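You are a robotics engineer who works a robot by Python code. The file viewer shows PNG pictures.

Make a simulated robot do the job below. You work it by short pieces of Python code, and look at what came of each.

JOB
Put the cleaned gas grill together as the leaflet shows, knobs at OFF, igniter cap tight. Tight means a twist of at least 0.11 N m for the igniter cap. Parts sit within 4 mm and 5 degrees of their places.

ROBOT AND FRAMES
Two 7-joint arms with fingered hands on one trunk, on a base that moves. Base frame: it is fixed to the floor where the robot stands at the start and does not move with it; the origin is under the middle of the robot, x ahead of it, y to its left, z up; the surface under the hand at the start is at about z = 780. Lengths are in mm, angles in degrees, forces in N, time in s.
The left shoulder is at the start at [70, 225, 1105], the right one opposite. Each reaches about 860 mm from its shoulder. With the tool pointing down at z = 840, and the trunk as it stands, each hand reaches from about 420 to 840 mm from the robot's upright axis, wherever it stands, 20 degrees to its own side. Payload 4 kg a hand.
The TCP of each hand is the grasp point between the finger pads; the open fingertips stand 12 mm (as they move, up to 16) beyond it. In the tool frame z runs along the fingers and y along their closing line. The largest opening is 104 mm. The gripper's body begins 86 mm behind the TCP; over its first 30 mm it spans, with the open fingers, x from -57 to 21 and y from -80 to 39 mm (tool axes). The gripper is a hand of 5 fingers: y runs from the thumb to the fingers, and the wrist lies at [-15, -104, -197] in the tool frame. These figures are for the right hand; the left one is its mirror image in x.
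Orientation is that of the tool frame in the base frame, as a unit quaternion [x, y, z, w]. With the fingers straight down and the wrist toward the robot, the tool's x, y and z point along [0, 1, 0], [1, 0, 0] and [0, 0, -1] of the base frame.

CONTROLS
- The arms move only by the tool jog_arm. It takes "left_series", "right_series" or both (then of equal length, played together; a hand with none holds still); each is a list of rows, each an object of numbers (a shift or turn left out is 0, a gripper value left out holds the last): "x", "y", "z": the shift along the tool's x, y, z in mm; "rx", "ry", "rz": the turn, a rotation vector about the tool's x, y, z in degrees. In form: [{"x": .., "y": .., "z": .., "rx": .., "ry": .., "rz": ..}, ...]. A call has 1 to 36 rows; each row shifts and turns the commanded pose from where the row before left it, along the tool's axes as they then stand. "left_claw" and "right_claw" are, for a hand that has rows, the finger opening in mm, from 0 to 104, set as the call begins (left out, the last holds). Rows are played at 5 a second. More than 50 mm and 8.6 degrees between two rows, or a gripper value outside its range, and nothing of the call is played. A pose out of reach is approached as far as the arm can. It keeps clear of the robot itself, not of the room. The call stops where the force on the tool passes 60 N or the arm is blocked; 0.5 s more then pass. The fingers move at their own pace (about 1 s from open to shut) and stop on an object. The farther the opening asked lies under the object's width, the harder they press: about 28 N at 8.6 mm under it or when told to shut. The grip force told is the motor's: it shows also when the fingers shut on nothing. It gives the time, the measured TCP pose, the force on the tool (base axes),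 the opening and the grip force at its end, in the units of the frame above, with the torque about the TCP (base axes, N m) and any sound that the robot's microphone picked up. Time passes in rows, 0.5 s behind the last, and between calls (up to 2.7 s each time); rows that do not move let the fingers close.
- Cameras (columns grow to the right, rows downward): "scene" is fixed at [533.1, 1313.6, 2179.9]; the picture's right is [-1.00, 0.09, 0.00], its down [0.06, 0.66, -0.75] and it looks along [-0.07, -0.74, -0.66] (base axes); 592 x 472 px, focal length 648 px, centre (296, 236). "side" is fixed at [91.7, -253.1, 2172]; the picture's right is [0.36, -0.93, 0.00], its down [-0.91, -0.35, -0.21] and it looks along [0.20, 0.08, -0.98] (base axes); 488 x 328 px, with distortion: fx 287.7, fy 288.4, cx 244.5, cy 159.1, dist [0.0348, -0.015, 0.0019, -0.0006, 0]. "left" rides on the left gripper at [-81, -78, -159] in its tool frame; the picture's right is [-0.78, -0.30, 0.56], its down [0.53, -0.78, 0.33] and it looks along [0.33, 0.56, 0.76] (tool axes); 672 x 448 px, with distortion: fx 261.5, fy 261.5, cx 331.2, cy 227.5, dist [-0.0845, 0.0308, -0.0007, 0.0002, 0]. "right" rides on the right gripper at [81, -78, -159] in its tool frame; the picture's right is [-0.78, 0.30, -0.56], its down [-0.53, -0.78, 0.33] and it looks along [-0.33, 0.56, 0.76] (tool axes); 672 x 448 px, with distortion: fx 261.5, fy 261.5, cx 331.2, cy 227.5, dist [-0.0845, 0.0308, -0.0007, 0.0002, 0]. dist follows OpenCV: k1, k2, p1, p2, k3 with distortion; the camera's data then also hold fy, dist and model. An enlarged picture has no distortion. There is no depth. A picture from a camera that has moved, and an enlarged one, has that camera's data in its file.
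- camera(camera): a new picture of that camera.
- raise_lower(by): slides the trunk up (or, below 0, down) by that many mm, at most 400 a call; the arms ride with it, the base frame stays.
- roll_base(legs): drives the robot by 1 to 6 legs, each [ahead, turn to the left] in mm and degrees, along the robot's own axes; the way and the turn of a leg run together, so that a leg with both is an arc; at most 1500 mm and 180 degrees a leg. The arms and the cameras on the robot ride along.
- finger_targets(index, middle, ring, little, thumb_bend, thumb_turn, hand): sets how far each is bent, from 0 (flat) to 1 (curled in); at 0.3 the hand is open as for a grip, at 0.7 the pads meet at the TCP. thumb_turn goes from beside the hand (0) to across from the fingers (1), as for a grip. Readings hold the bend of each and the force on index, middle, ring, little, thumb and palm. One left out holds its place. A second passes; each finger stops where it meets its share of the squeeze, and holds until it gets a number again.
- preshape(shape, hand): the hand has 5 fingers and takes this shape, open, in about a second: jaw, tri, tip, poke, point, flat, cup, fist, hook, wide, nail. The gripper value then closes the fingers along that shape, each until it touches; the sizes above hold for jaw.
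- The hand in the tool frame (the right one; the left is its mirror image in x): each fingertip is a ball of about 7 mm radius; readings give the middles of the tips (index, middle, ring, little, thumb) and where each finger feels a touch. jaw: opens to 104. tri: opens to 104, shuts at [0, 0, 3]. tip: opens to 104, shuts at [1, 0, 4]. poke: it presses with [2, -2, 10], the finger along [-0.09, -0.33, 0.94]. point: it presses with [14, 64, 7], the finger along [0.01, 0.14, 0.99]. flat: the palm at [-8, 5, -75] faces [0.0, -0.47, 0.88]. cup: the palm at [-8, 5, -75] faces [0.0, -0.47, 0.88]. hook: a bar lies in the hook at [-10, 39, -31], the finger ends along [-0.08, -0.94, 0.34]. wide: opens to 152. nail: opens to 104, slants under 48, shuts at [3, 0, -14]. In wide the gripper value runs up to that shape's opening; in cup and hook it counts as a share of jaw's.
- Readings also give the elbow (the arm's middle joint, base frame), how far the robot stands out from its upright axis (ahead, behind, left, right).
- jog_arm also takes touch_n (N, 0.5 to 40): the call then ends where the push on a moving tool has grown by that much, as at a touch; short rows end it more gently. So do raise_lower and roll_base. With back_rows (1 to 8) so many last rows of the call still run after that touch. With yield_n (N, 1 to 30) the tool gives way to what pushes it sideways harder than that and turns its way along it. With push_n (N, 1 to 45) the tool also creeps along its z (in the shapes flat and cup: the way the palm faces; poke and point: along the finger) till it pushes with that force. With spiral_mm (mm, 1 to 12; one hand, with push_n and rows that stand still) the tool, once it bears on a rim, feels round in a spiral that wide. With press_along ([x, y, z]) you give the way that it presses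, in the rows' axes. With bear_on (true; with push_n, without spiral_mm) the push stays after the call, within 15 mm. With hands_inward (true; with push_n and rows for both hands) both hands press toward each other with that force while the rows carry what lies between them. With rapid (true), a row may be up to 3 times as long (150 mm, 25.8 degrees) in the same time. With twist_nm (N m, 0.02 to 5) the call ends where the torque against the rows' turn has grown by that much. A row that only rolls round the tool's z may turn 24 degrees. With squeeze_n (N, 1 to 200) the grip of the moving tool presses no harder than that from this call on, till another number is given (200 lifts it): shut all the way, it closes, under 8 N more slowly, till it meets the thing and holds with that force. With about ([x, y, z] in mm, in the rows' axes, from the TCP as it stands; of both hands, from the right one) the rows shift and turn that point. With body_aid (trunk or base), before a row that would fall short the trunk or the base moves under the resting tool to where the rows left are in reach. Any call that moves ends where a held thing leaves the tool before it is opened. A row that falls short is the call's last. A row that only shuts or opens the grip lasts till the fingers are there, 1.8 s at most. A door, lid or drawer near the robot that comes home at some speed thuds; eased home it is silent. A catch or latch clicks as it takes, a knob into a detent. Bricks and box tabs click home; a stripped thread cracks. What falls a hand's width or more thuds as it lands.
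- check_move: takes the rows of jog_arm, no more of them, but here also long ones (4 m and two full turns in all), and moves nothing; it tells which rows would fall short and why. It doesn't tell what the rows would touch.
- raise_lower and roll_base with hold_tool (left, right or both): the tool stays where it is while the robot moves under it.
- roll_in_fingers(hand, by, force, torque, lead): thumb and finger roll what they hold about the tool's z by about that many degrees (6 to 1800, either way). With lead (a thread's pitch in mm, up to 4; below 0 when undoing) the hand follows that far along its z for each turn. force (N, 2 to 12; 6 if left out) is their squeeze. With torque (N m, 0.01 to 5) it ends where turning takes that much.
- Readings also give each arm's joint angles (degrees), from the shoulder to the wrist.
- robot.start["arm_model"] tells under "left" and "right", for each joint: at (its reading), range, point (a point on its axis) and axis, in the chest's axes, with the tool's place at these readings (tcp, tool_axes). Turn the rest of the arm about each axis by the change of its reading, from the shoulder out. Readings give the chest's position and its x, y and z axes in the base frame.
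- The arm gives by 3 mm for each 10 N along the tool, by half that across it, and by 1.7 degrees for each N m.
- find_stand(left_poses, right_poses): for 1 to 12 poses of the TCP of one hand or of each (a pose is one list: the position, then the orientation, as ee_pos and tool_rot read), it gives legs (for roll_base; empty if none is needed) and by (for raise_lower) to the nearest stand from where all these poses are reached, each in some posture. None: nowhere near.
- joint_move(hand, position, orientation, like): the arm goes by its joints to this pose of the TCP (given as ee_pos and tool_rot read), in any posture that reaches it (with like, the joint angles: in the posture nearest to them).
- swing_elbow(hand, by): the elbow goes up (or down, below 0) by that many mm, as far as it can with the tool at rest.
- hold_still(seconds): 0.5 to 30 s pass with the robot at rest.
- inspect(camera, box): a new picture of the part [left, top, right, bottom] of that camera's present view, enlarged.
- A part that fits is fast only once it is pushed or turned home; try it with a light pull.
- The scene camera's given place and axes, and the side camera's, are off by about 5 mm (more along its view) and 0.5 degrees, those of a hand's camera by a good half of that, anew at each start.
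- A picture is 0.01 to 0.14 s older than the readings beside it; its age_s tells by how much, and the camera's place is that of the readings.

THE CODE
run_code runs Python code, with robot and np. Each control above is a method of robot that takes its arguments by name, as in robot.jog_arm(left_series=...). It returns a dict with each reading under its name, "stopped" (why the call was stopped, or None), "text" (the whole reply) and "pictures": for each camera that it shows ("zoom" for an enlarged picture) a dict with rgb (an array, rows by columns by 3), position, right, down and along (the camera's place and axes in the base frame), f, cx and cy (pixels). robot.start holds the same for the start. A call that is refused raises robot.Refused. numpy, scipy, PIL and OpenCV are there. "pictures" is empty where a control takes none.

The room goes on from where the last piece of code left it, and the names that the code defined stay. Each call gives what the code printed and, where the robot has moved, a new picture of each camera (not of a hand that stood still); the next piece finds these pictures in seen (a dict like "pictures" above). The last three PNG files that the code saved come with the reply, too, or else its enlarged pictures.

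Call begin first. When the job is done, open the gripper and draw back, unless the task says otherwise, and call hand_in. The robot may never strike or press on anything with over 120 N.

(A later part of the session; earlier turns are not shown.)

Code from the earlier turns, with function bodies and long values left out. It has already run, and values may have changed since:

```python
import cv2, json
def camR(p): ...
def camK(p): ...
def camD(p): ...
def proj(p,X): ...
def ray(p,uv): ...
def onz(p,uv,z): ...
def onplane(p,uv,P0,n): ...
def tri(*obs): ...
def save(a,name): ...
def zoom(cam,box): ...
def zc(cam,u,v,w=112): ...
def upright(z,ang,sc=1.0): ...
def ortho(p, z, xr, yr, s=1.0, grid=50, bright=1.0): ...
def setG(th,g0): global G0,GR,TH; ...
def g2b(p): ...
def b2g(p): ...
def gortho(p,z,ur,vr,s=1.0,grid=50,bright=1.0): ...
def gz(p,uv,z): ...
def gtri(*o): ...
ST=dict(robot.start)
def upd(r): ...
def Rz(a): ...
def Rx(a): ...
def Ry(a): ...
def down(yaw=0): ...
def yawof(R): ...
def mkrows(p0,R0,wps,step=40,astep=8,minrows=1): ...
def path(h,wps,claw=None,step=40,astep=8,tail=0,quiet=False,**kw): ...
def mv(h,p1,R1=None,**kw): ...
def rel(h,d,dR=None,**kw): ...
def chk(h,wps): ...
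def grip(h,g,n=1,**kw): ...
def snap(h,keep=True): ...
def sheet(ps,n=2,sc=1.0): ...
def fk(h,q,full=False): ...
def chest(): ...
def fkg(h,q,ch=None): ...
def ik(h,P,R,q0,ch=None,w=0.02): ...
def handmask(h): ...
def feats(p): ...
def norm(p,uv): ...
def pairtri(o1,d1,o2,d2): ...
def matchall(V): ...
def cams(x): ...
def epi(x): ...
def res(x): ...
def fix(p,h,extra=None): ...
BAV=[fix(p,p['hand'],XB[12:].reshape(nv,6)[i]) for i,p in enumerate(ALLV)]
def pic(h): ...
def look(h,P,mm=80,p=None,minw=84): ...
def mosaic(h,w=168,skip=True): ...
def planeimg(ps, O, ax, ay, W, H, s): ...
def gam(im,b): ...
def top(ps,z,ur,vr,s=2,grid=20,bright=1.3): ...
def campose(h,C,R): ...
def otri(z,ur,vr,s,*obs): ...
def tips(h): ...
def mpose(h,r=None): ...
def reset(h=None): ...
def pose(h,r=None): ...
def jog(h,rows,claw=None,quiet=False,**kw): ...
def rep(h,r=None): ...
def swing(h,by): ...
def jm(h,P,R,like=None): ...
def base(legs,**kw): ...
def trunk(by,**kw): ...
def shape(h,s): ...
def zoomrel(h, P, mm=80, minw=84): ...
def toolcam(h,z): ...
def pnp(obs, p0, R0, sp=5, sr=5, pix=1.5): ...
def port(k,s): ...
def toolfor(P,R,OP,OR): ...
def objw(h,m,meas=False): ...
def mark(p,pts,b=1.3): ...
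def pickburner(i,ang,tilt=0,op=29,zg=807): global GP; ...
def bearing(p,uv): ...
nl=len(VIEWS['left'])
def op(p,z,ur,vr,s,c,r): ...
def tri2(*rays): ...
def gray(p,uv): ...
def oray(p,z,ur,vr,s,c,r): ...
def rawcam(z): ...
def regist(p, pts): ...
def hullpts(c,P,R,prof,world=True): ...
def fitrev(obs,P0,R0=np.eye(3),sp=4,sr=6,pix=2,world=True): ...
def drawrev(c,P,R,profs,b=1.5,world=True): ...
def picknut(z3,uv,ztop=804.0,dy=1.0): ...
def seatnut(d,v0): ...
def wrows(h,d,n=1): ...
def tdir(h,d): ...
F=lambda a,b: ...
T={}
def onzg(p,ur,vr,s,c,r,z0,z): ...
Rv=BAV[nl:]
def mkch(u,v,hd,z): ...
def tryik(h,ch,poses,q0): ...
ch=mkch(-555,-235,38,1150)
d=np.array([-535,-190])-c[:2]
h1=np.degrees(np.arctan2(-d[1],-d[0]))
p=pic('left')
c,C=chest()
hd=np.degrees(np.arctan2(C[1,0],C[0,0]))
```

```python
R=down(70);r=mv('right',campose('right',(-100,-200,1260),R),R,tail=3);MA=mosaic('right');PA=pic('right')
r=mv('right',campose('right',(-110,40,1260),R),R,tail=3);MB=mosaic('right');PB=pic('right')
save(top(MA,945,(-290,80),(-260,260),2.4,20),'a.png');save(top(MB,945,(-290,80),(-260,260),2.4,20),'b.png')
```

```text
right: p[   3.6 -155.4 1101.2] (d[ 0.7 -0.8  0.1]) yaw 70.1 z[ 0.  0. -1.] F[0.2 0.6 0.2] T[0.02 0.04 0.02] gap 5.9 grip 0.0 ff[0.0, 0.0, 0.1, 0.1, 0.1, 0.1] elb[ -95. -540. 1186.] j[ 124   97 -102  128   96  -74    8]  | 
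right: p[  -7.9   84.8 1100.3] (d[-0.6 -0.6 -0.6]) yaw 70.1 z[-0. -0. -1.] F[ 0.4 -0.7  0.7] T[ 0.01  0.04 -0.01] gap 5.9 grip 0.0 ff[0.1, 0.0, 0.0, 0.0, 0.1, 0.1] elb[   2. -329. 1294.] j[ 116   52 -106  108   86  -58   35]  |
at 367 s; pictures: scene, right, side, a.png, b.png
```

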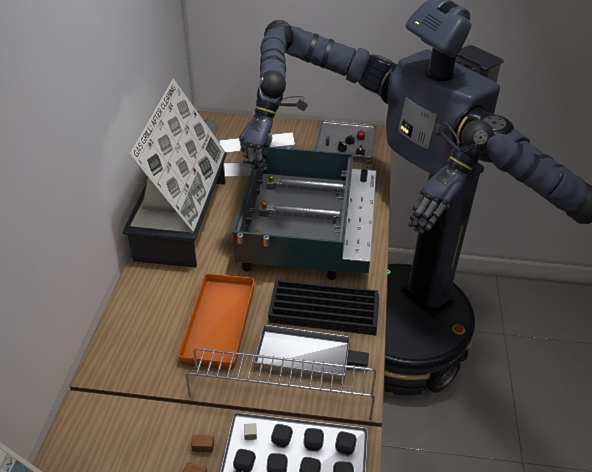

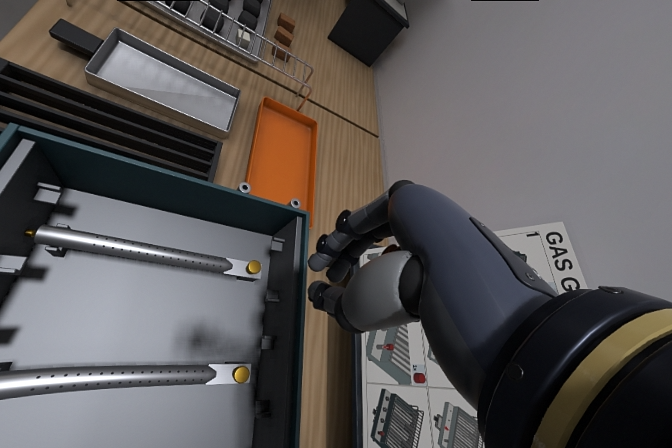

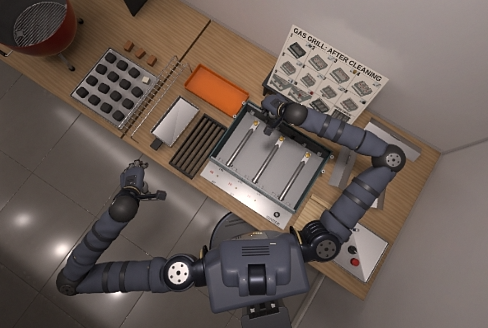

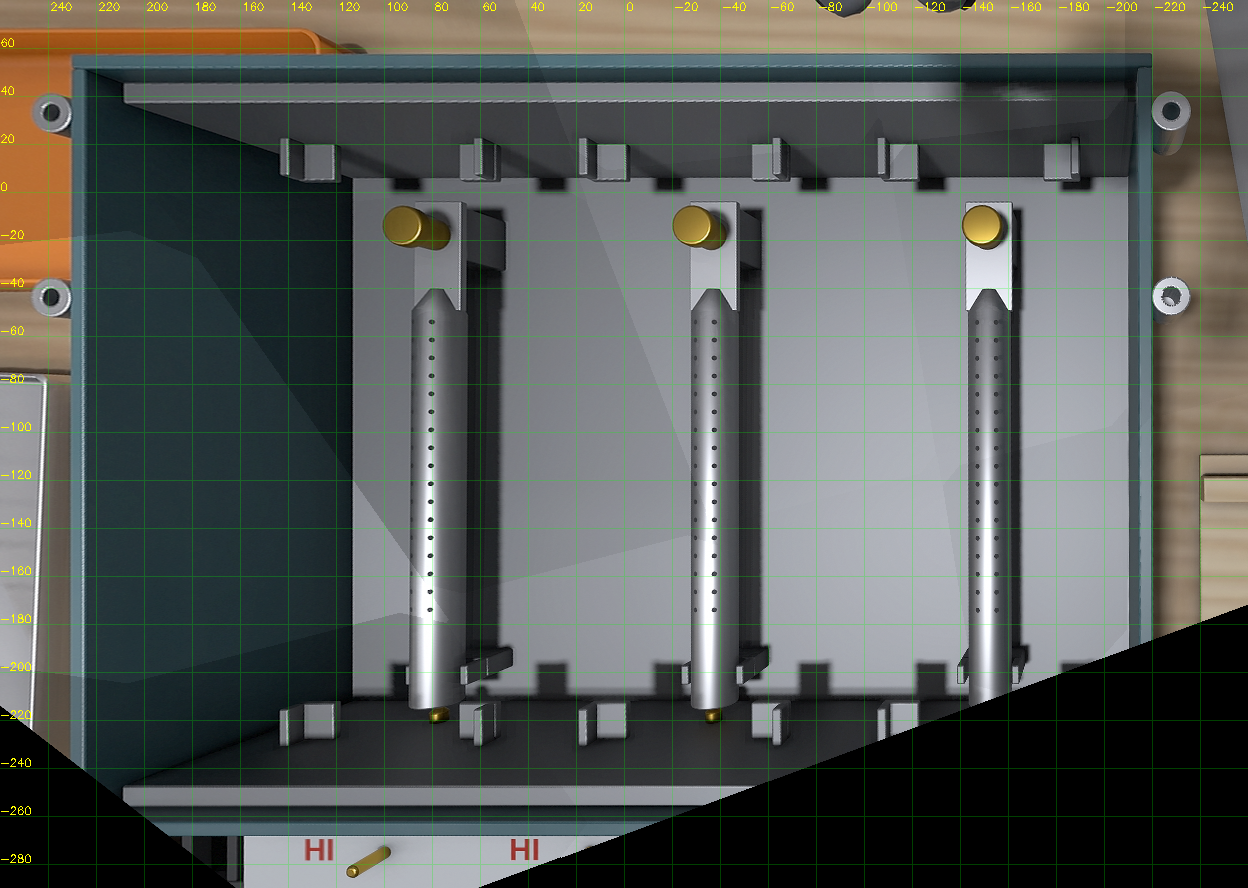

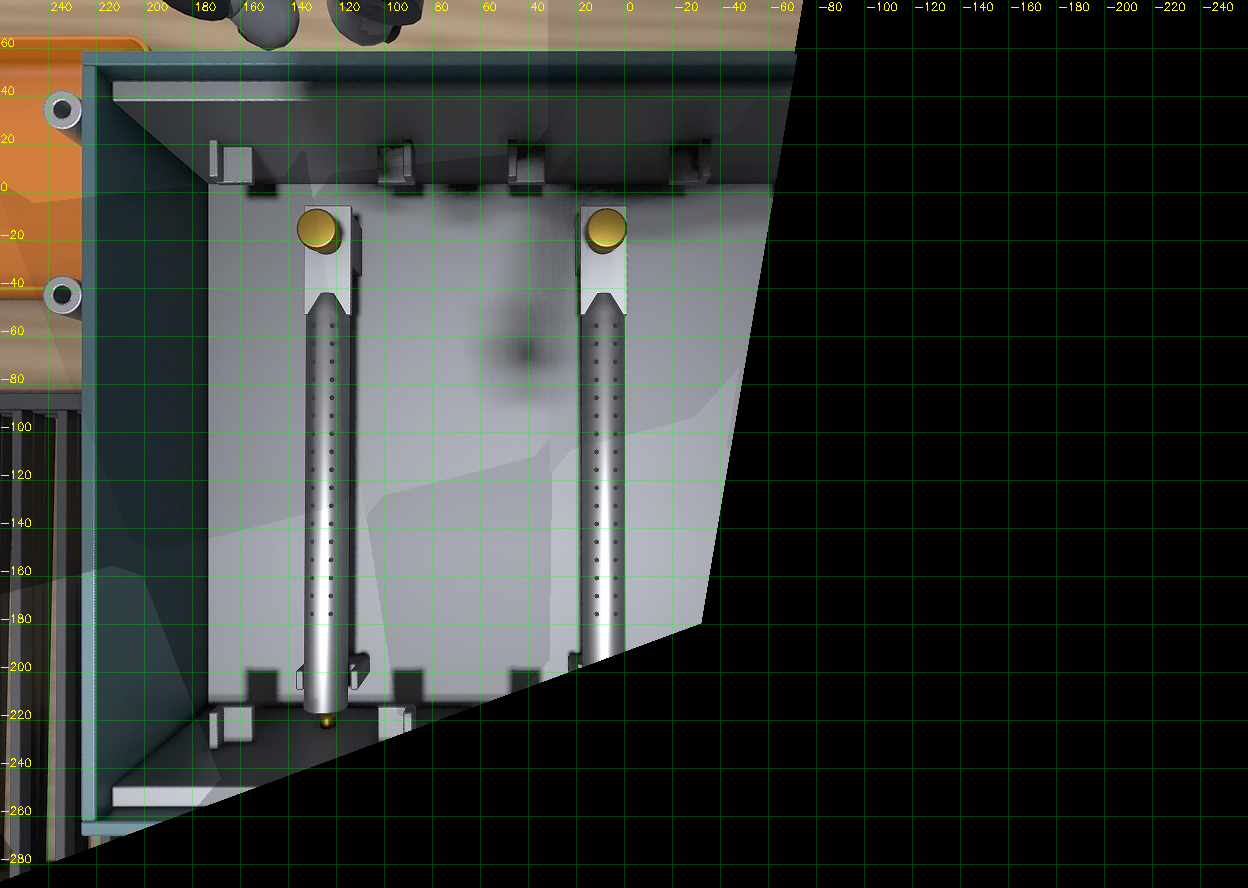

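```python
F=lambda a,b:otri(945,(-290,80),(-260,260),2.4,(MA,a),(MB,b))
for n,a,b in [('nutL',(401,225),(316,228)),('nutM',(691,225),(607,227)),('ledge RL in',(125,103),(113,100)),('ledge RL out',(125,84),(113,81)),('ledge FL in',(124,787),(113,787)),('ledge FL out',(124,806),(113,806)),('rim RL in',(86,69),(96,66)),('rim RL out',(73,56),(82,52)),('sock L rear',(51,113),(62,109)),('sock L front',(51,297),(62,295)),('lip LL rear',(284,157),(213,159)),('plate LL corner',(334,179),(251,181)),('plate front',(334,703),(251,706))]:
    print(n,F(a,b))
for n,c,z in[('sock R rear',(1171,111),950.5),('sock R front',(1171,296),950.5),('rim RR in',(1138,68),953),('nutR',(982,224),891)]: print(n,onzg(MA,(-290,80),(-260,260),2.4,*c,945,z))
r=chk('right',[((80,-320,1080),down(100)),((111,-317,900),down(100)),((111,-317,814),down(100)),((111,-317,1030),down(100)),((-103,-140,1030),down(90)),((-103,-140,925),down(90))])
```

```text
nutL (array([  0.7, 143. , 890.7]), [0.3, 0.3])
nutM (array([  0.7,   1. , 891.6]), [0.5, 0.5])
ledge RL in (array([ 40.3, 215.9, 939.1]), [0.7, 0.7])
ledge RL out (array([ 48.4, 215.9, 939.2]), [0.7, 0.7])
ledge FL in (array([-250.8,  216.3,  938.8]), [0.1, 0.1])
ledge FL out (array([-258.9,  216.3,  938.8]), [0.1, 0.1])
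rim RL in (array([ 49. , 216.5, 951. ]), [0.4, 0.4])
rim RL out (array([ 54.6, 222.3, 950.7]), [0.6, 0.6])
sock L rear (array([ 30.9, 229.9, 951.7]), [0.6, 0.6])
sock L front (array([-44.5, 230.4, 951.1]), [0.3, 0.3])
lip LL rear (array([ 30.4, 189. , 901.1]), [0.4, 0.4])
plate LL corner (array([ 22.9, 174. , 892.5]), [0.5, 0.5])
plate front (array([-232.2,  174.4,  891.9]), [0.2, 0.2])
sock R rear [  31.5 -227.4  950.5]
sock R front [ -44.3 -227.4  950.5]
rim RR in [  47.9 -213.8  953. ]
nutR [   0.8 -140.7  891. ]
every row is in reach
right fingertips at the last pose, as now bent (base frame): [[351.0, -387.0, 921.0], [368.0, -390.0, 922.0], [381.0, -409.0, 981.0], [391.0, -413.0, 987.0], [355.0, -407.0, 922.0]]
at 367 s; pictures: scene, side
```

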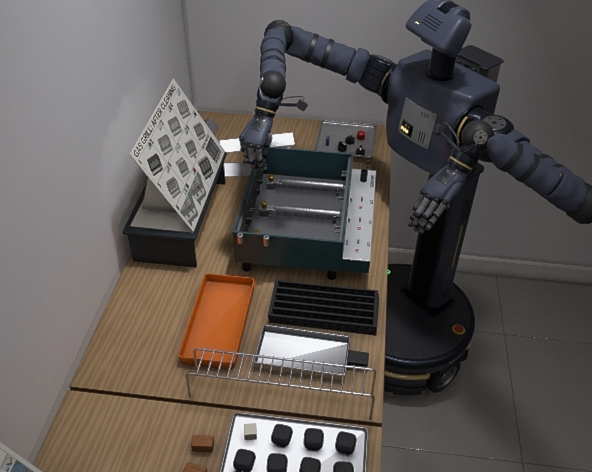

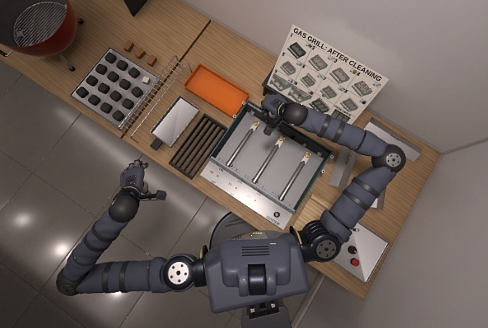

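```python
r=grip('right',22,n=2,quiet=True)
r=mv('right',(20,-330,1080),down(100),step=35)
r=mv('right',(110.8,-317.5,900),down(99.9),step=25,tail=2)
r=mv('right',(110.8,-317.5,840),down(99.9),step=15,tail=2,touch_n=5)
z3=zoomrel('right',(0,0,25),100);save(mark(z3,[T['1 finF'],T['1 finR']],1.5),'a.png')
```

```text
right: p[  19.1 -329.9 1081.3] (d[-0.4  0.   0.5]) yaw 100.1 z[ 0.  0. -1.] F[ 0.4 -0.2  0.1] T[-0.02 -0.02  0.01] gap 23.4 grip 0.0 ff[0.0, 0.1, 0.1, 0.0, 0.1, 0.0] elb[-173. -585. 1126.] j[126 116 -96 110 116 -98 -51]  | 
right: p[ 111.1 -317.5  899.6] (d[ 0.3 -0.  -0.3]) yaw 99.9 z[ 0. -0. -1.] F[ 0.4  0.1 -0.2] T[0.01 0.05 0.01] gap 23.4 grip 0.2 ff[0.0, 0.1, 0.0, 0.0, 0.1, 0.1] elb[-125. -560. 1157.] j[ 120  104 -130   88  120  -69  -78]  | 
right: p[ 111.2 -317.5  840.4] (d[0.6 0.  0.6]) yaw 99.9 z[ 0. -0. -1.] F[-0.7  0.   0.1] T[ 0.03 -0.01  0.01] gap 23.4 grip 0.0 ff[0.1, 0.0, 0.1, 0.0, 0.0, 0.0] elb[ -97. -544. 1180.] j[ 106   97 -134   83  134  -55  -91]  |
at 377 s; pictures: scene, right, side, a.png
```

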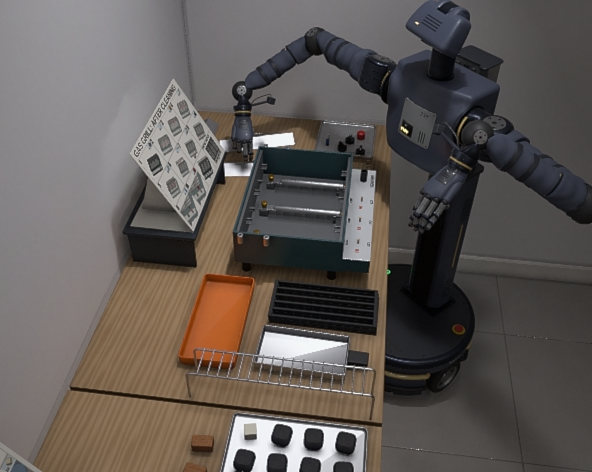

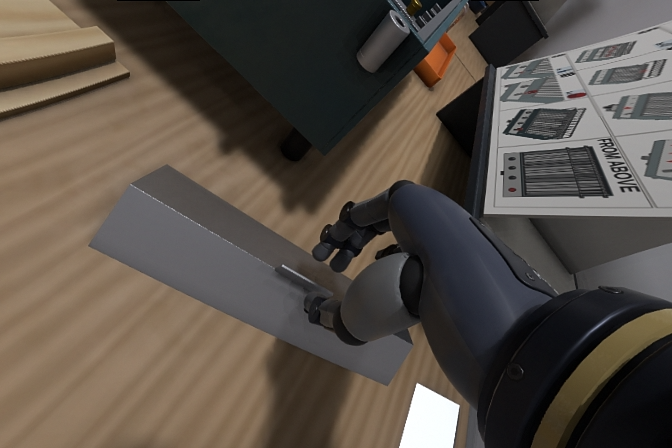

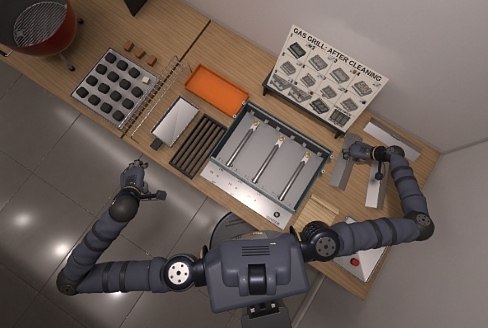

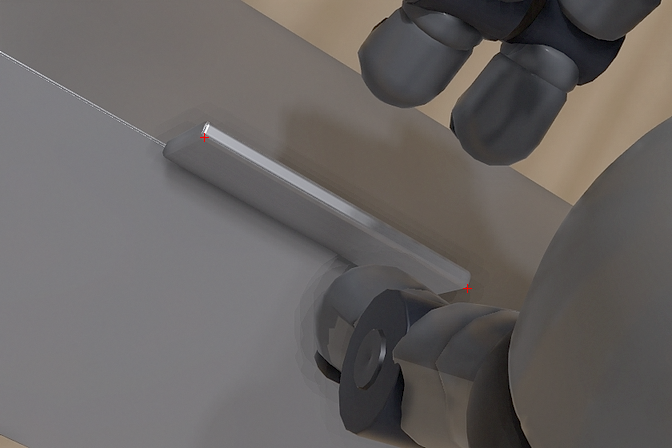

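```python
r=mv('right',(110.8,-316.3,813),down(99.9),step=6,tail=2,touch_n=4)
r=grip('right',0,n=3,squeeze_n=20);tips('right')
r=rel('right',(0,0,24),step=6,tail=2)
pp=snap('right',False);save(gam(cv2.resize(pp['rgb'][120:420,40:490],None,fx=2.5,fy=2.5,interpolation=cv2.INTER_CUBIC),1.3),'a.png')
```

```text
right: p[ 111.  -316.3  813. ] (d[ 0.4 -0.  -0.1]) yaw 99.8 z[-0.  0. -1.] F[-0.1  0.3  0.4] T[0.04 0.01 0.03] gap 23.4 grip 0.2 ff[0.0, 0.0, 0.0, 0.0, 0.0, 0.0] elb[ -83. -528. 1192.] j[ 104   93 -140   80  143  -50  -99]  | 
right: p[ 110.7 -316.3  812.9] (d[-0.8  0.2 -0.1]) yaw 99.8 z[-0.  0. -1.] F[-1.   0.6  2.6] T[ 0.05 -0.05 -0.05] gap 1.7 grip 5.0 ff[1.4, 4.8, 0.0, 0.0, 4.9, 0.0] elb[ -83. -532. 1189.] j[ 104   93 -140   80  143  -50  -99]  | 
tips tool [[8.6, 5.5, 3.5], [-8.8, 7.3, 3.7], [-24.8, -6.0, -57.6], [-36.9, -6.8, -65.5], [-0.1, -8.6, 4.0]]
tips world [[101.3, -312.3, 809.4], [118.1, -307.6, 809.2], [136.2, -318.0, 870.5], [148.3, -316.7, 878.4], [112.3, -324.7, 808.9]]
right: p[ 110.8 -316.1  836.8] (d[ 0.2  0.4 -0.5]) yaw 99.8 z[-0.  0. -1.] F[ 1.2  0.4 -3.3] T[-0.02  0.01  0.  ] gap 0.0 grip 16.3 ff[6.4, 5.9, 0.0, 0.2, 12.0, 0.0] elb[ -94. -539. 1193.] j[ 103   96 -134   83  137  -53  -93]  |
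at 382 s; pictures: scene, right, side, a.png
```

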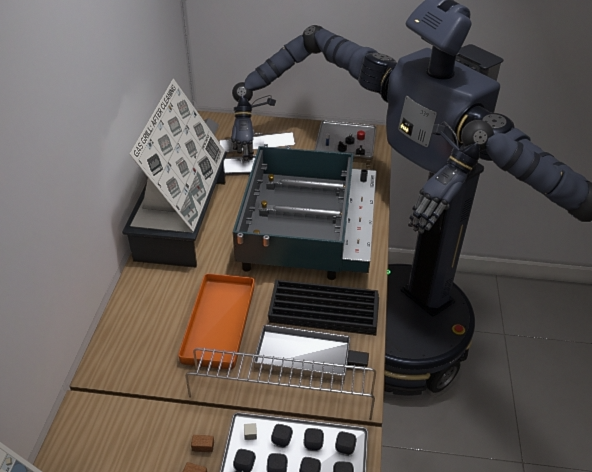

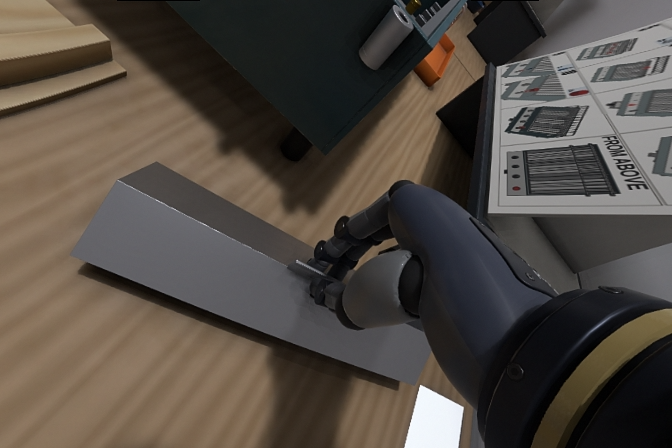

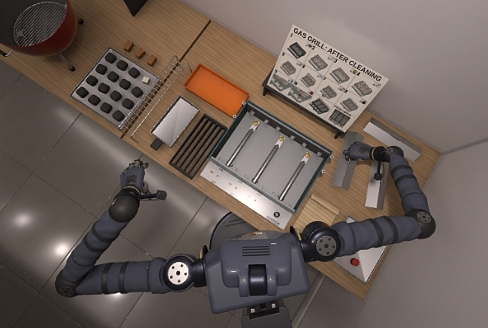

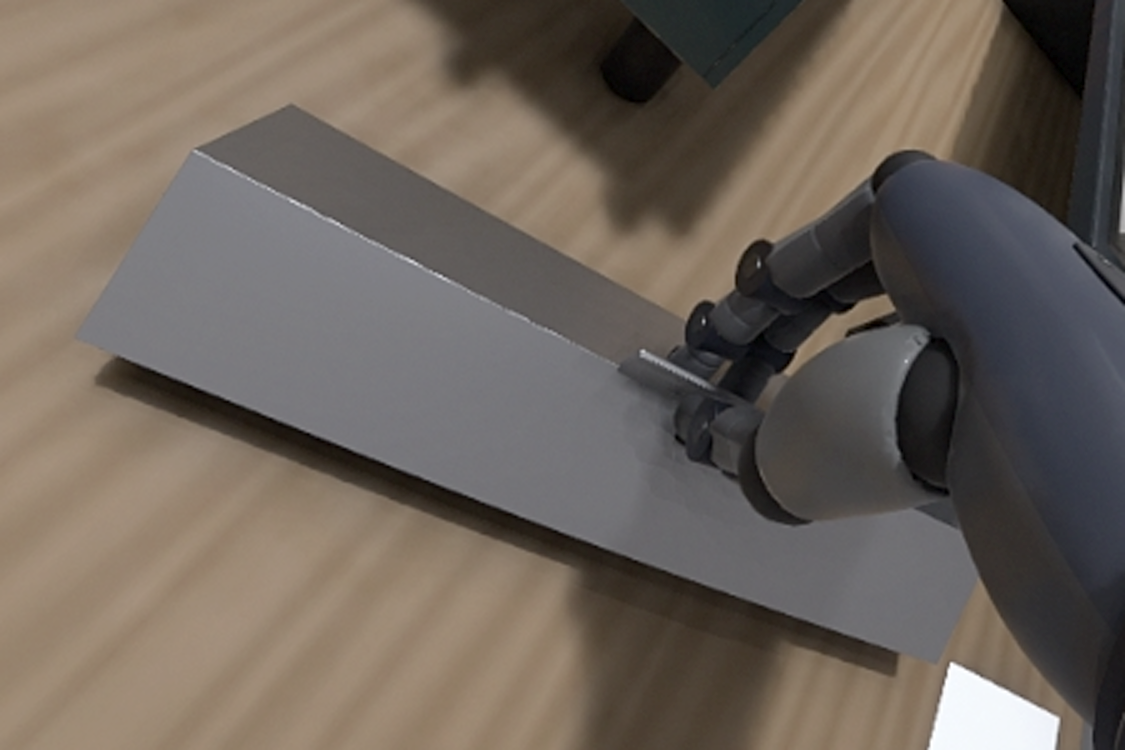

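```python
r=grip('right',0,n=4,squeeze_n=26)
TM={'FR':(-141,-41.5,0.8),'FL':(-141,41.5,0.8),'FT':(-141,0,25.3),'RR':(141,-41.5,0.8),'RL':(141,41.5,0.8),'finF':(-25,0,39),'RT':(141,0,25.3)}
def crop(p,uvs,half=12,sc=12):
    # magnified patches around pixels
    out=[]
    for u,v in uvs:
        M=np.array([[1/sc,0,u-half-0.5+0.5/sc],[0,1/sc,v-half-0.5+0.5/sc]]);im=cv2.warpAffine(p['rgb'],M,(2*half*sc,)*2,flags=cv2.INTER_CUBIC|cv2.WARP_INVERSE_MAP)
        out.append(gam(im,1.3))
    return out
r=mv('right',(90,-330,900),down(98),step=15,quiet=True)
if not r['stopped']: r=mv('right',(20,-330,1020),down(93),step=20,quiet=True)
if not r['stopped']: r=mv('right',(-105,-140,1020),down(90),step=20,tail=2)
pp=snap('right',False);save(gam(cv2.resize(pp['rgb'][120:420,40:490],None,fx=2.5,fy=2.5,interpolation=cv2.INTER_CUBIC),1.3),'a.png')
```

```text
right: p[ 110.8 -316.1  836.7] (d[ 0.1  0.3 -0.5]) yaw 99.8 z[-0.  0. -1.] F[-0.7 -0.  -3.6] T[-0.    0.01  0.  ] gap 0.0 grip 25.9 ff[10.3, 12.5, 0.0, 0.0, 22.5, 0.0] elb[ -94. -539. 1193.] j[ 103   96 -134   83  137  -53  -94]  | 
right: p[-103.2 -139.8 1020.1] (d[1.9 0.3 0.1]) yaw 90.0 z[-0.  0. -1.] F[ 0.2 -1.1 -1.7] T[ 0.02 -0.05 -0.01] gap 0.0 grip 26.0 ff[13.0, 12.0, 0.0, 0.1, 24.6, 0.0] elb[-110. -552. 1207.] j[ 89 100 -86 144  94 -54  -1]  |
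at 390 s; pictures: scene, right, side, a.png
```

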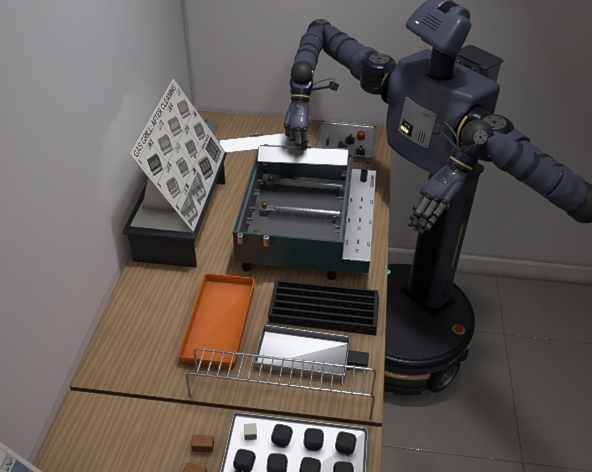

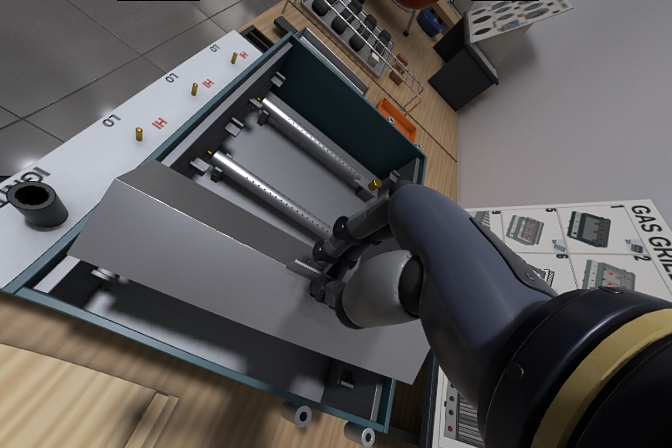

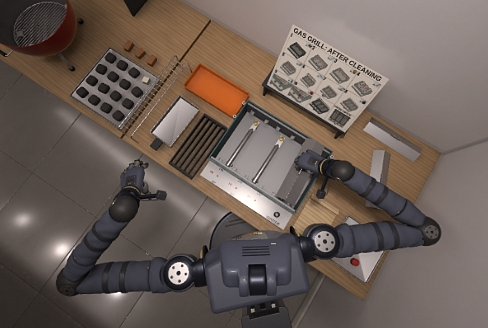

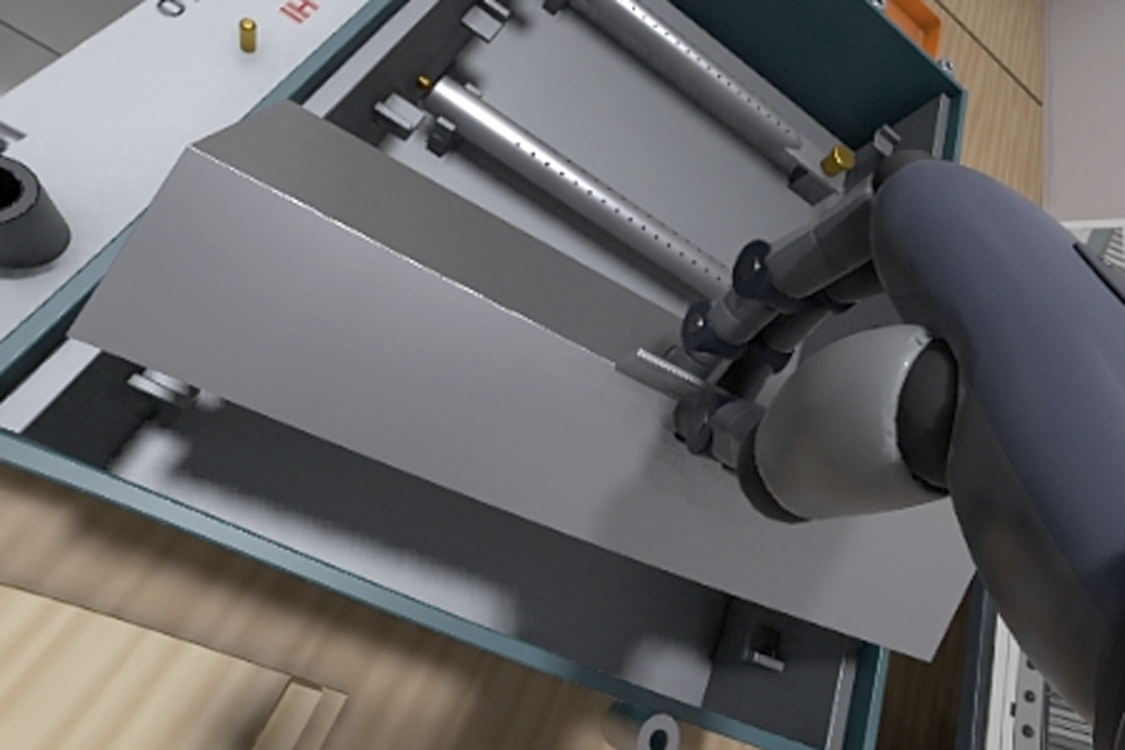

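```python
def c25(u,v): return (u/2.5+40,v/2.5+120)
def tentfit(pp,pts,p0=None,R0=None):
    t=toolcam('right',pp)
    obs=[(t,TM[k],c25(*uv)) for k,uv in pts.items()]
    return pnp(obs,np.array([0,0,34.]),down(90).T,sp=8,sr=6,pix=0.6)
OP,OR=tentfit(pp,{'FR':(68,335),'FT':(190,147),'FL':(288,98),'RR':(932,661),'finF':(639,350)})
P,R=toolfor((-105,-140.3,892.5),np.eye(3),OP,OR);print(P,yawof(R),R[:,2])
r=mv('right',P+[0,0,72],R,step=12,tail=1)
r=trunk(50,hold_tool='right')
r=mv('right',P+[0,0,66],R,step=12,tail=1)
r=mv('right',P+[0,0,54],R,step=4,tail=2,touch_n=4)
for k in('FR','FL','RR','RL'): print(k,objw('right',TM[k]))
za=look('right',objw('right',TM['FR']),90);zb=look('right',objw('right',TM['RR']),90);zc_=look('right',objw('right',TM['FL']),90)
save(gam(sheet([za,zb,zc_]),1.3),'a.png')
```

```text
pnp shift [ 2.44 -2.76  0.45  4.86 -0.06 -3.82] rms px 0.31 sd [0.21 0.26 0.47 0.54 0.23 0.12]
[-102.44 -140.64  927.05] 86.16636442141241 [ 0.    0.08 -1.  ]
right: p[-101.4 -139.6 1020.2] (d[0. 0. 0.]) yaw 90.1 z[-0.  0. -1.] F[ 0.8  0.7 -3.1] T[ 0.01  0.02 -0.03] gap 0.0 grip 25.9 ff[13.1, 11.9, 0.0, 0.1, 24.7, 0.1] elb[-110. -552. 1207.] j[ 89 100 -86 144  94 -54  -1]  | right hand out of reach, approached as far as the arm can: row 1 (row 1: joint 4 at its end (1 is at the shoulder); short by 11.0 mm and 3.0 degrees)
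chest [-526. -187. 1253.] None
right: p[-101.9 -140.5  992.8] (d[ 0.5  0.1 -0.2]) yaw 86.3 z[ 0.    0.09 -1.  ] F[ 0.1  0.8 -3. ] T[-0.03 -0.01 -0.01] gap 0.0 grip 26.3 ff[13.3, 11.5, 0.0, 0.1, 24.6, 0.0] elb[-120. -565. 1257.] j[  82  102 -102  144   72  -35    4]  | 
right: p[-102.5 -140.5  981.1] (d[-0.1  0.3  0.2]) yaw 86.0 z[ 0.    0.08 -1.  ] F[ 1.  -0.4 -3.4] T[ 0.   -0.02  0.  ] gap 0.0 grip 26.5 ff[13.2, 10.1, 0.1, 0.1, 23.3, 0.1] elb[-116. -557. 1256.] j[  80  101 -104  144   68  -33    7]  | 
FR [-246.19 -181.25  947.43]
FL [-245.94  -98.25  947.36]
RR [  35.81 -182.08  947.41]
RL [ 36.06 -99.08 947.35]
at 394 s; pictures: scene, right, left, side, a.png
```

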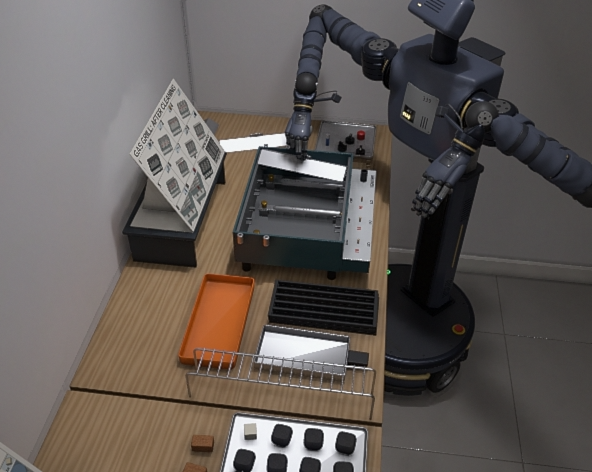

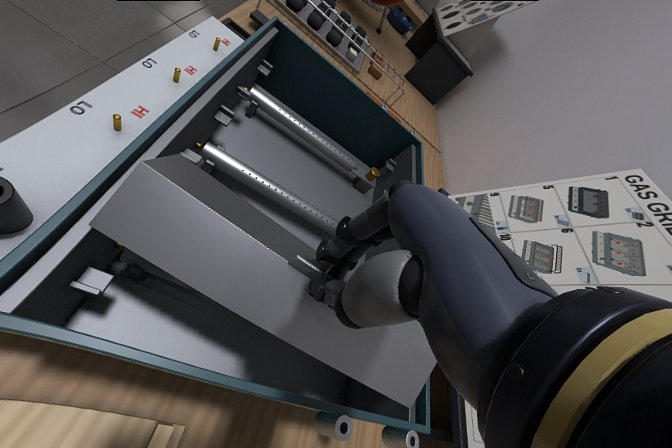

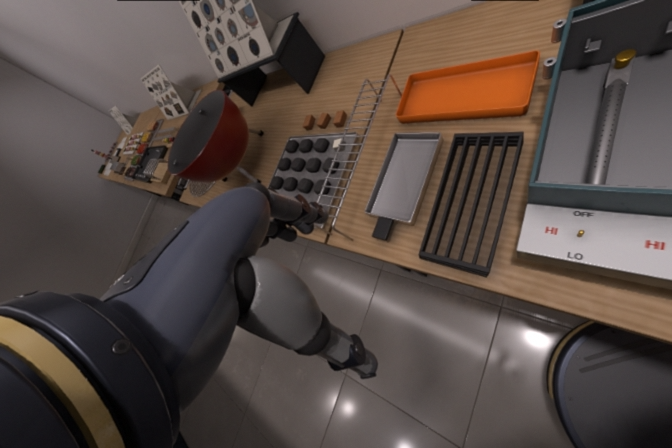

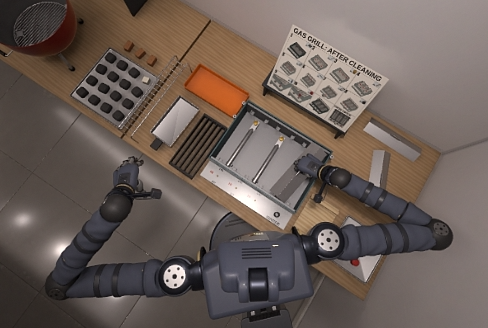

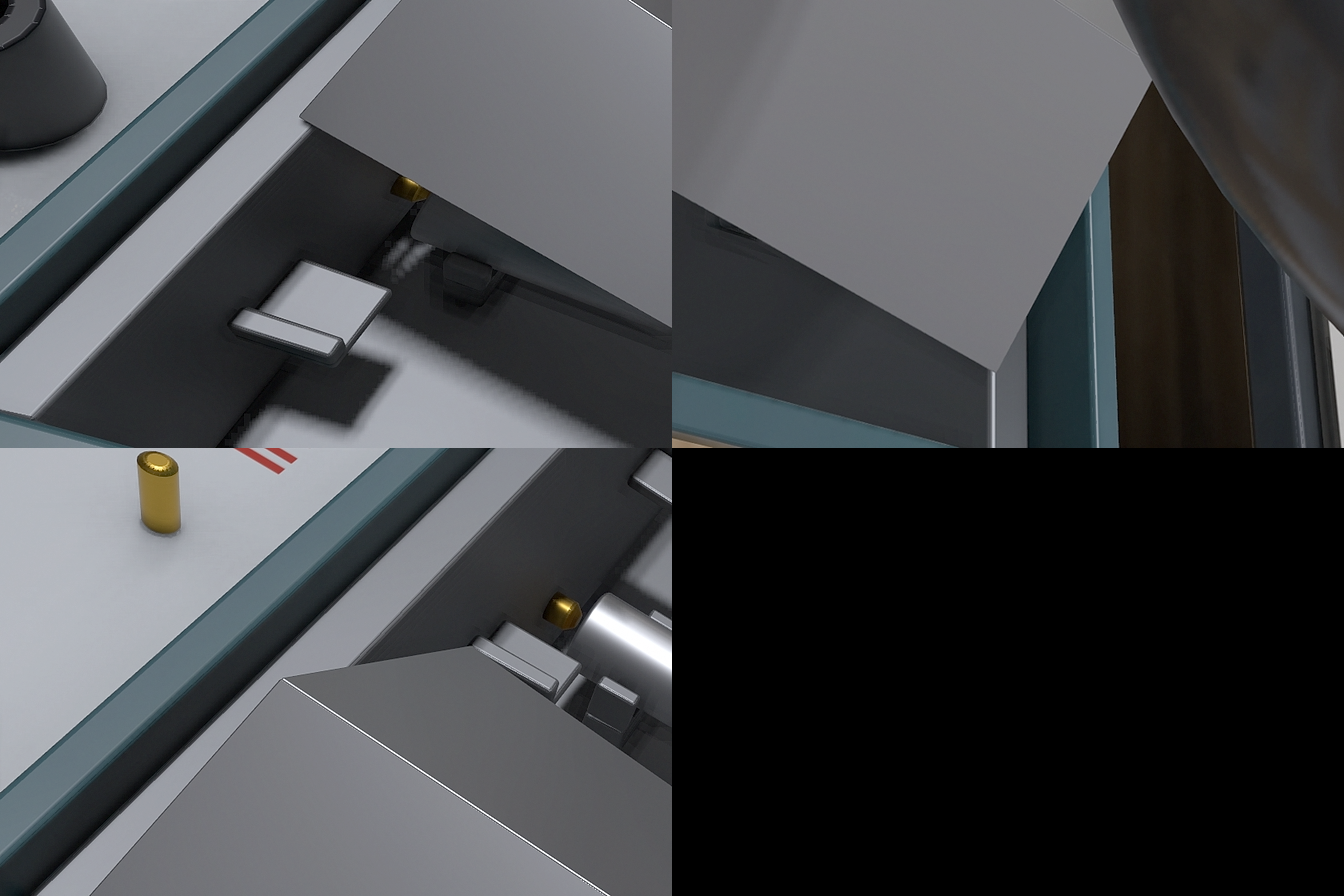

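```python
tips('right');print(ST['right_bend'])
obs=[(rawcam(za),TM['FR'],(301,118)),(rawcam(zb),TM['RR'],(992-672,372)),(rawcam(zc_),TM['FT'],(284,679-448)),(rawcam(zc_),TM['FL'],(474,646-448))]
OP,OR=pnp(obs,OP,OR,sp=8,sr=10,pix=2)
for k in('FR','FL','RR','RL'): print(k,objw('right',TM[k]))
z3=zoomrel('right',(0,0,5),80);save(gam(z3['rgb'],1.6),'a.png')
```

```text
tips tool [[6.5, 5.0, 3.3], [-7.6, 4.0, 2.9], [-25.5, -4.6, -64.8], [-36.5, -5.5, -70.0], [1.0, -6.7, 1.8]]
tips world [[-108.6, -134.8, 978.3], [-94.6, -136.8, 978.6], [-77.5, -152.3, 1045.2], [-66.6, -154.4, 1050.3], [-104.0, -146.9, 978.8]]
[0.7, 0.71, 1.0, 1.0, 0.7, 1.0]
pnp shift [-1.23 -0.73  0.58  0.77 -1.84  8.39] rms px 2.48 sd [0.4  0.28 0.4  0.49 0.36 0.13]
FR [-249.53 -160.68  944.57]
FL [-237.    -78.65  943.35]
RR [  29.19 -203.18  950.14]
RL [  41.73 -121.14  948.91]
at 394 s; pictures: a.png
```

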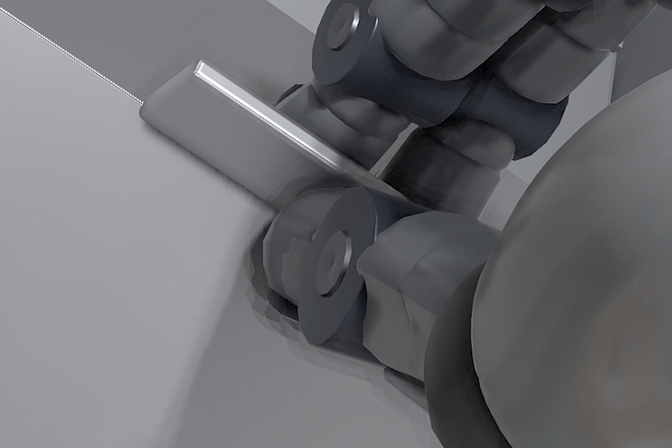

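```python
def tentnow(show=True):
    zs=[look('right',objw('right',TM[k],1),60) for k in('FR','RR','FT','FL')]
    if show: save(gam(sheet([mark(z,[objw('right',TM[k],1)],1.0) for z,k in zip(zs,('FR','RR','FT','FL'))]),1.3),'a.png')
    return zs
P,R=toolfor((-105,-140.3,948),np.eye(3),OP,OR);print(P,yawof(R),R[:,2])
r=mv('right',P,R,astep=1.0,tail=3);tips('right')
zs=tentnow()
```

```text
[-103.01 -140.17  983.17] 94.5771930696284 [-0.03  0.1  -0.99]
right: p[-103.2 -140.   983. ] (d[-0.6  0.5 -0.5]) yaw 94.5 z[-0.03  0.1  -0.99] F[ 0.6 -0.2 -2.5] T[ 0.01 -0.01  0.  ] gap 0.0 grip 26.4 ff[13.8, 10.4, 0.0, 0.1, 24.2, 0.0] elb[-115. -560. 1258.] j[  79  101 -101  140   86  -33  -15]  | 
tips tool [[8.9, 4.3, 4.3], [-7.4, 4.6, 4.6], [-25.5, -4.6, -64.8], [-36.5, -5.5, -70.0], [1.1, -6.8, 3.0]]
tips world [[-112.6, -136.0, 979.3], [-96.4, -134.4, 978.7], [-75.5, -148.7, 1046.4], [-64.3, -149.3, 1051.3], [-103.9, -146.5, 979.4]]
at 397 s; pictures: scene, right, side, a.png
```

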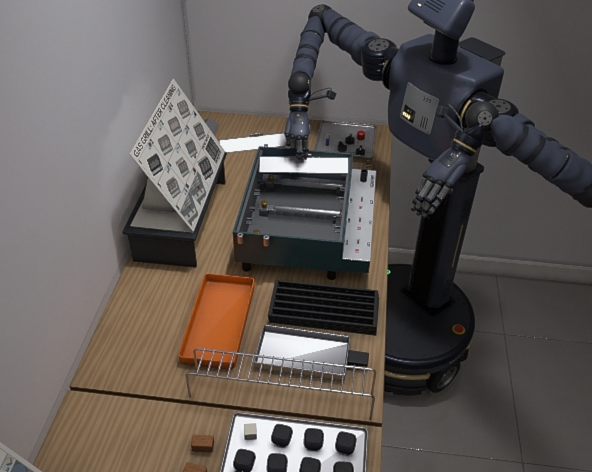

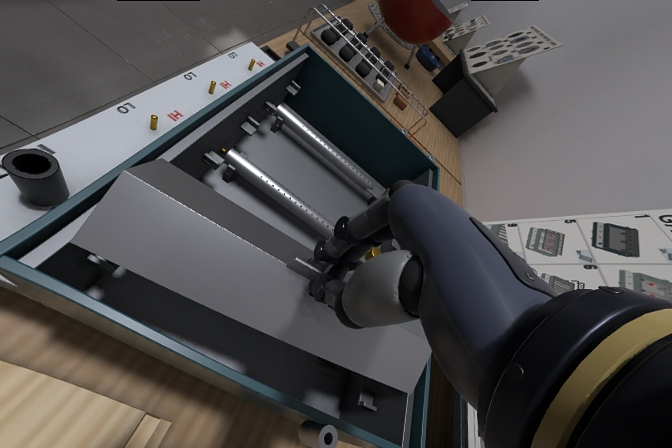

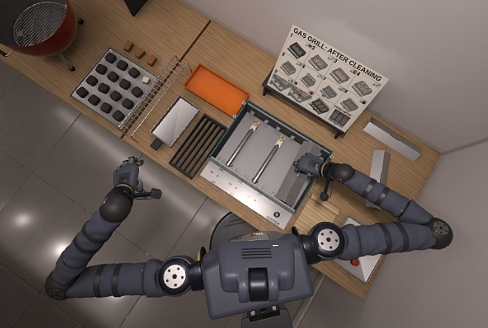

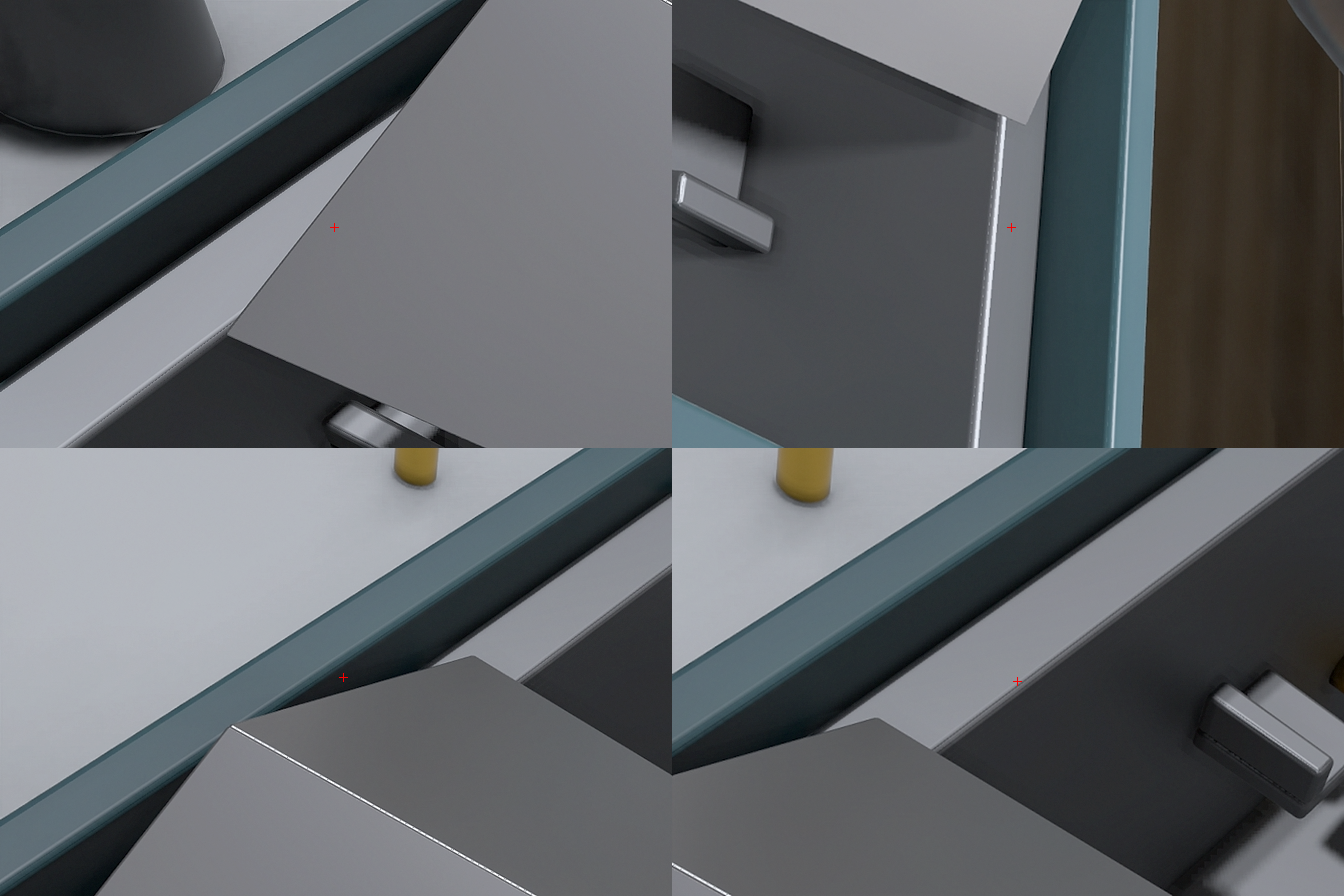

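```python
ims=[]
for i in range(4):
    r=upd(robot.hold_still(seconds=0.6));print(r['right_fingertips'][:2],r['right_finger forces'])
    ims.append(zoom('right',[50,140,190,270]))
save(gam(sheet(ims,2,0.8),1.3),'a.png')
```

```text
[[8.9, 4.3, 4.3], [-7.4, 4.6, 4.6]] [12.5, 10.6, 0.0, 0.1, 22.9, 0.0]
[[8.9, 4.3, 4.3], [-7.4, 4.6, 4.6]] [12.5, 10.4, 0.0, 0.0, 22.9, 0.0]
[[8.9, 4.3, 4.3], [-7.4, 4.6, 4.6]] [12.5, 10.5, 0.0, 0.1, 23.0, 0.0]
[[8.9, 4.3, 4.3], [-7.4, 4.6, 4.6]] [12.5, 10.5, 0.1, 0.1, 22.9, 0.0]
at 400 s; pictures: scene, side, a.png
```

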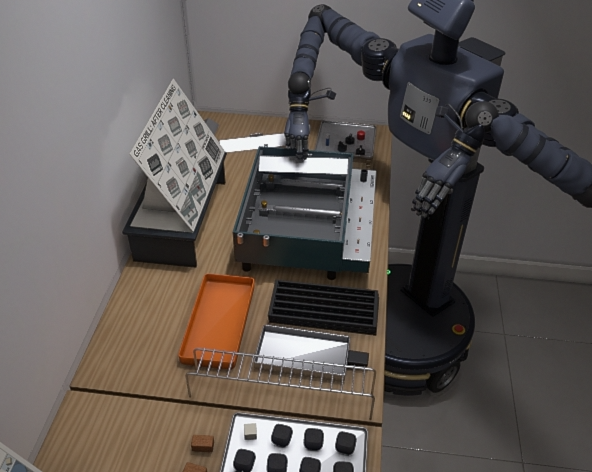

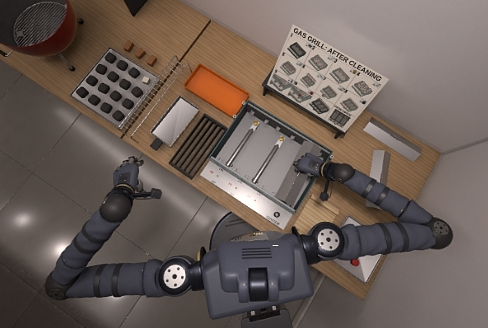

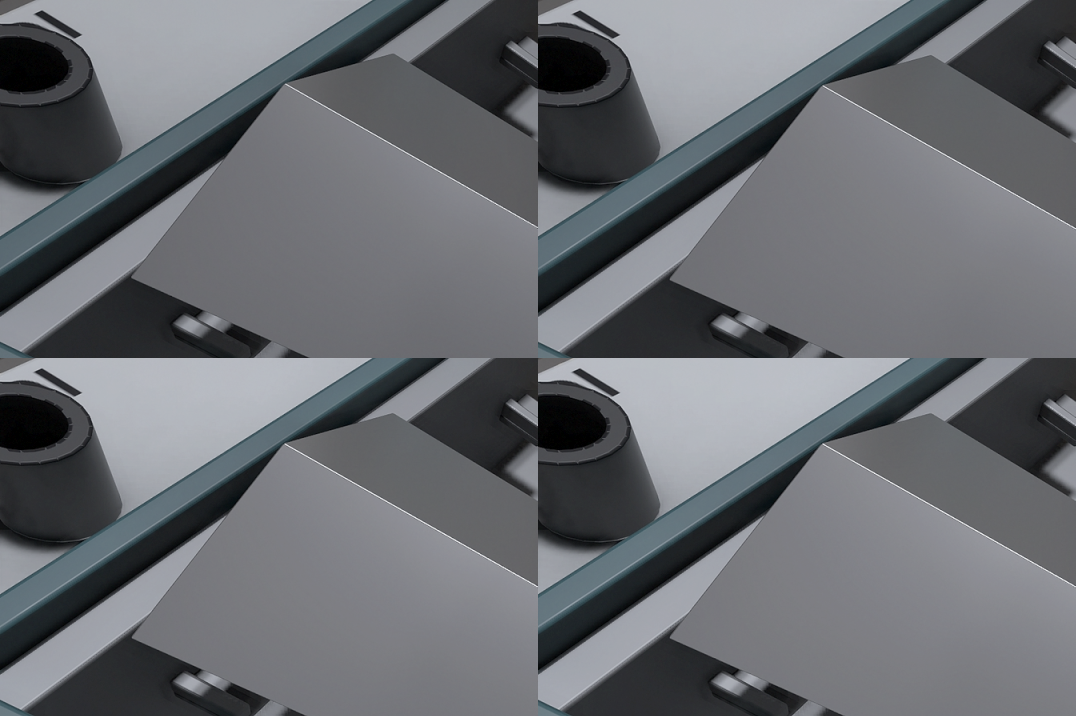

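```python
def tentupd(zs,px):
    global OP,OR
    obs=[(rawcam(z),TM[k],(u-672*(i%2),v-448*(i//2))) for i,(z,k,(u,v)) in enumerate(zip(zs,('FR','RR','FT','FL'),px)) if u is not None]
    OP,OR=pnp(obs,OP,OR,sp=8,sr=10,pix=2)
    for k in('FR','FL','RR','RL'): print(k,objw('right',TM[k]))
tentupd(zs,[(227,334),(1025,124),(232,726),(876,718)])
P,R=toolfor((-105,-140.3,947),np.eye(3),OP,OR);print(P,yawof(R),R[:,2])
r=mv('right',P,R,astep=0.4,tail=3);tips('right')
zs=tentnow()
```

```text
pnp shift [ 1.43 -1.29 -0.18  2.31  2.14 -5.34] rms px 2.72 sd [0.23 0.17 0.27 0.31 0.22 0.08]
FR [-242.88 -196.13  954.13]
FL [-250.81 -113.57  950.77]
RR [  37.76 -169.46  946.63]
RL [ 29.83 -86.91 943.27]
[-102.49 -140.46  982.19] 89.18212109963886 [ 0.01  0.14 -0.99]
right: p[-102.9 -140.3  982.3] (d[-1.3  0.6  0.2]) yaw 89.2 z[ 0.    0.14 -0.99] F[-0.8 -0.1 -3.3] T[0.01 0.01 0.02] gap 0.0 grip 26.0 ff[13.3, 10.3, 0.1, 0.0, 22.0, 0.0] elb[-124. -564. 1260.] j[  78  103 -103  142   75  -28   -5]  | 
tips tool [[3.6, 4.5, 3.5], [-9.0, 4.8, 3.2], [-25.5, -4.6, -64.8], [-36.5, -5.5, -70.0], [-2.0, -7.1, 2.3]]
tips world [[-106.4, -135.3, 979.4], [-93.8, -135.2, 979.8], [-77.7, -154.2, 1045.8], [-66.7, -156.0, 1050.9], [-101.0, -147.0, 979.0]]
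at 404 s; pictures: scene, right, side, a.png
```

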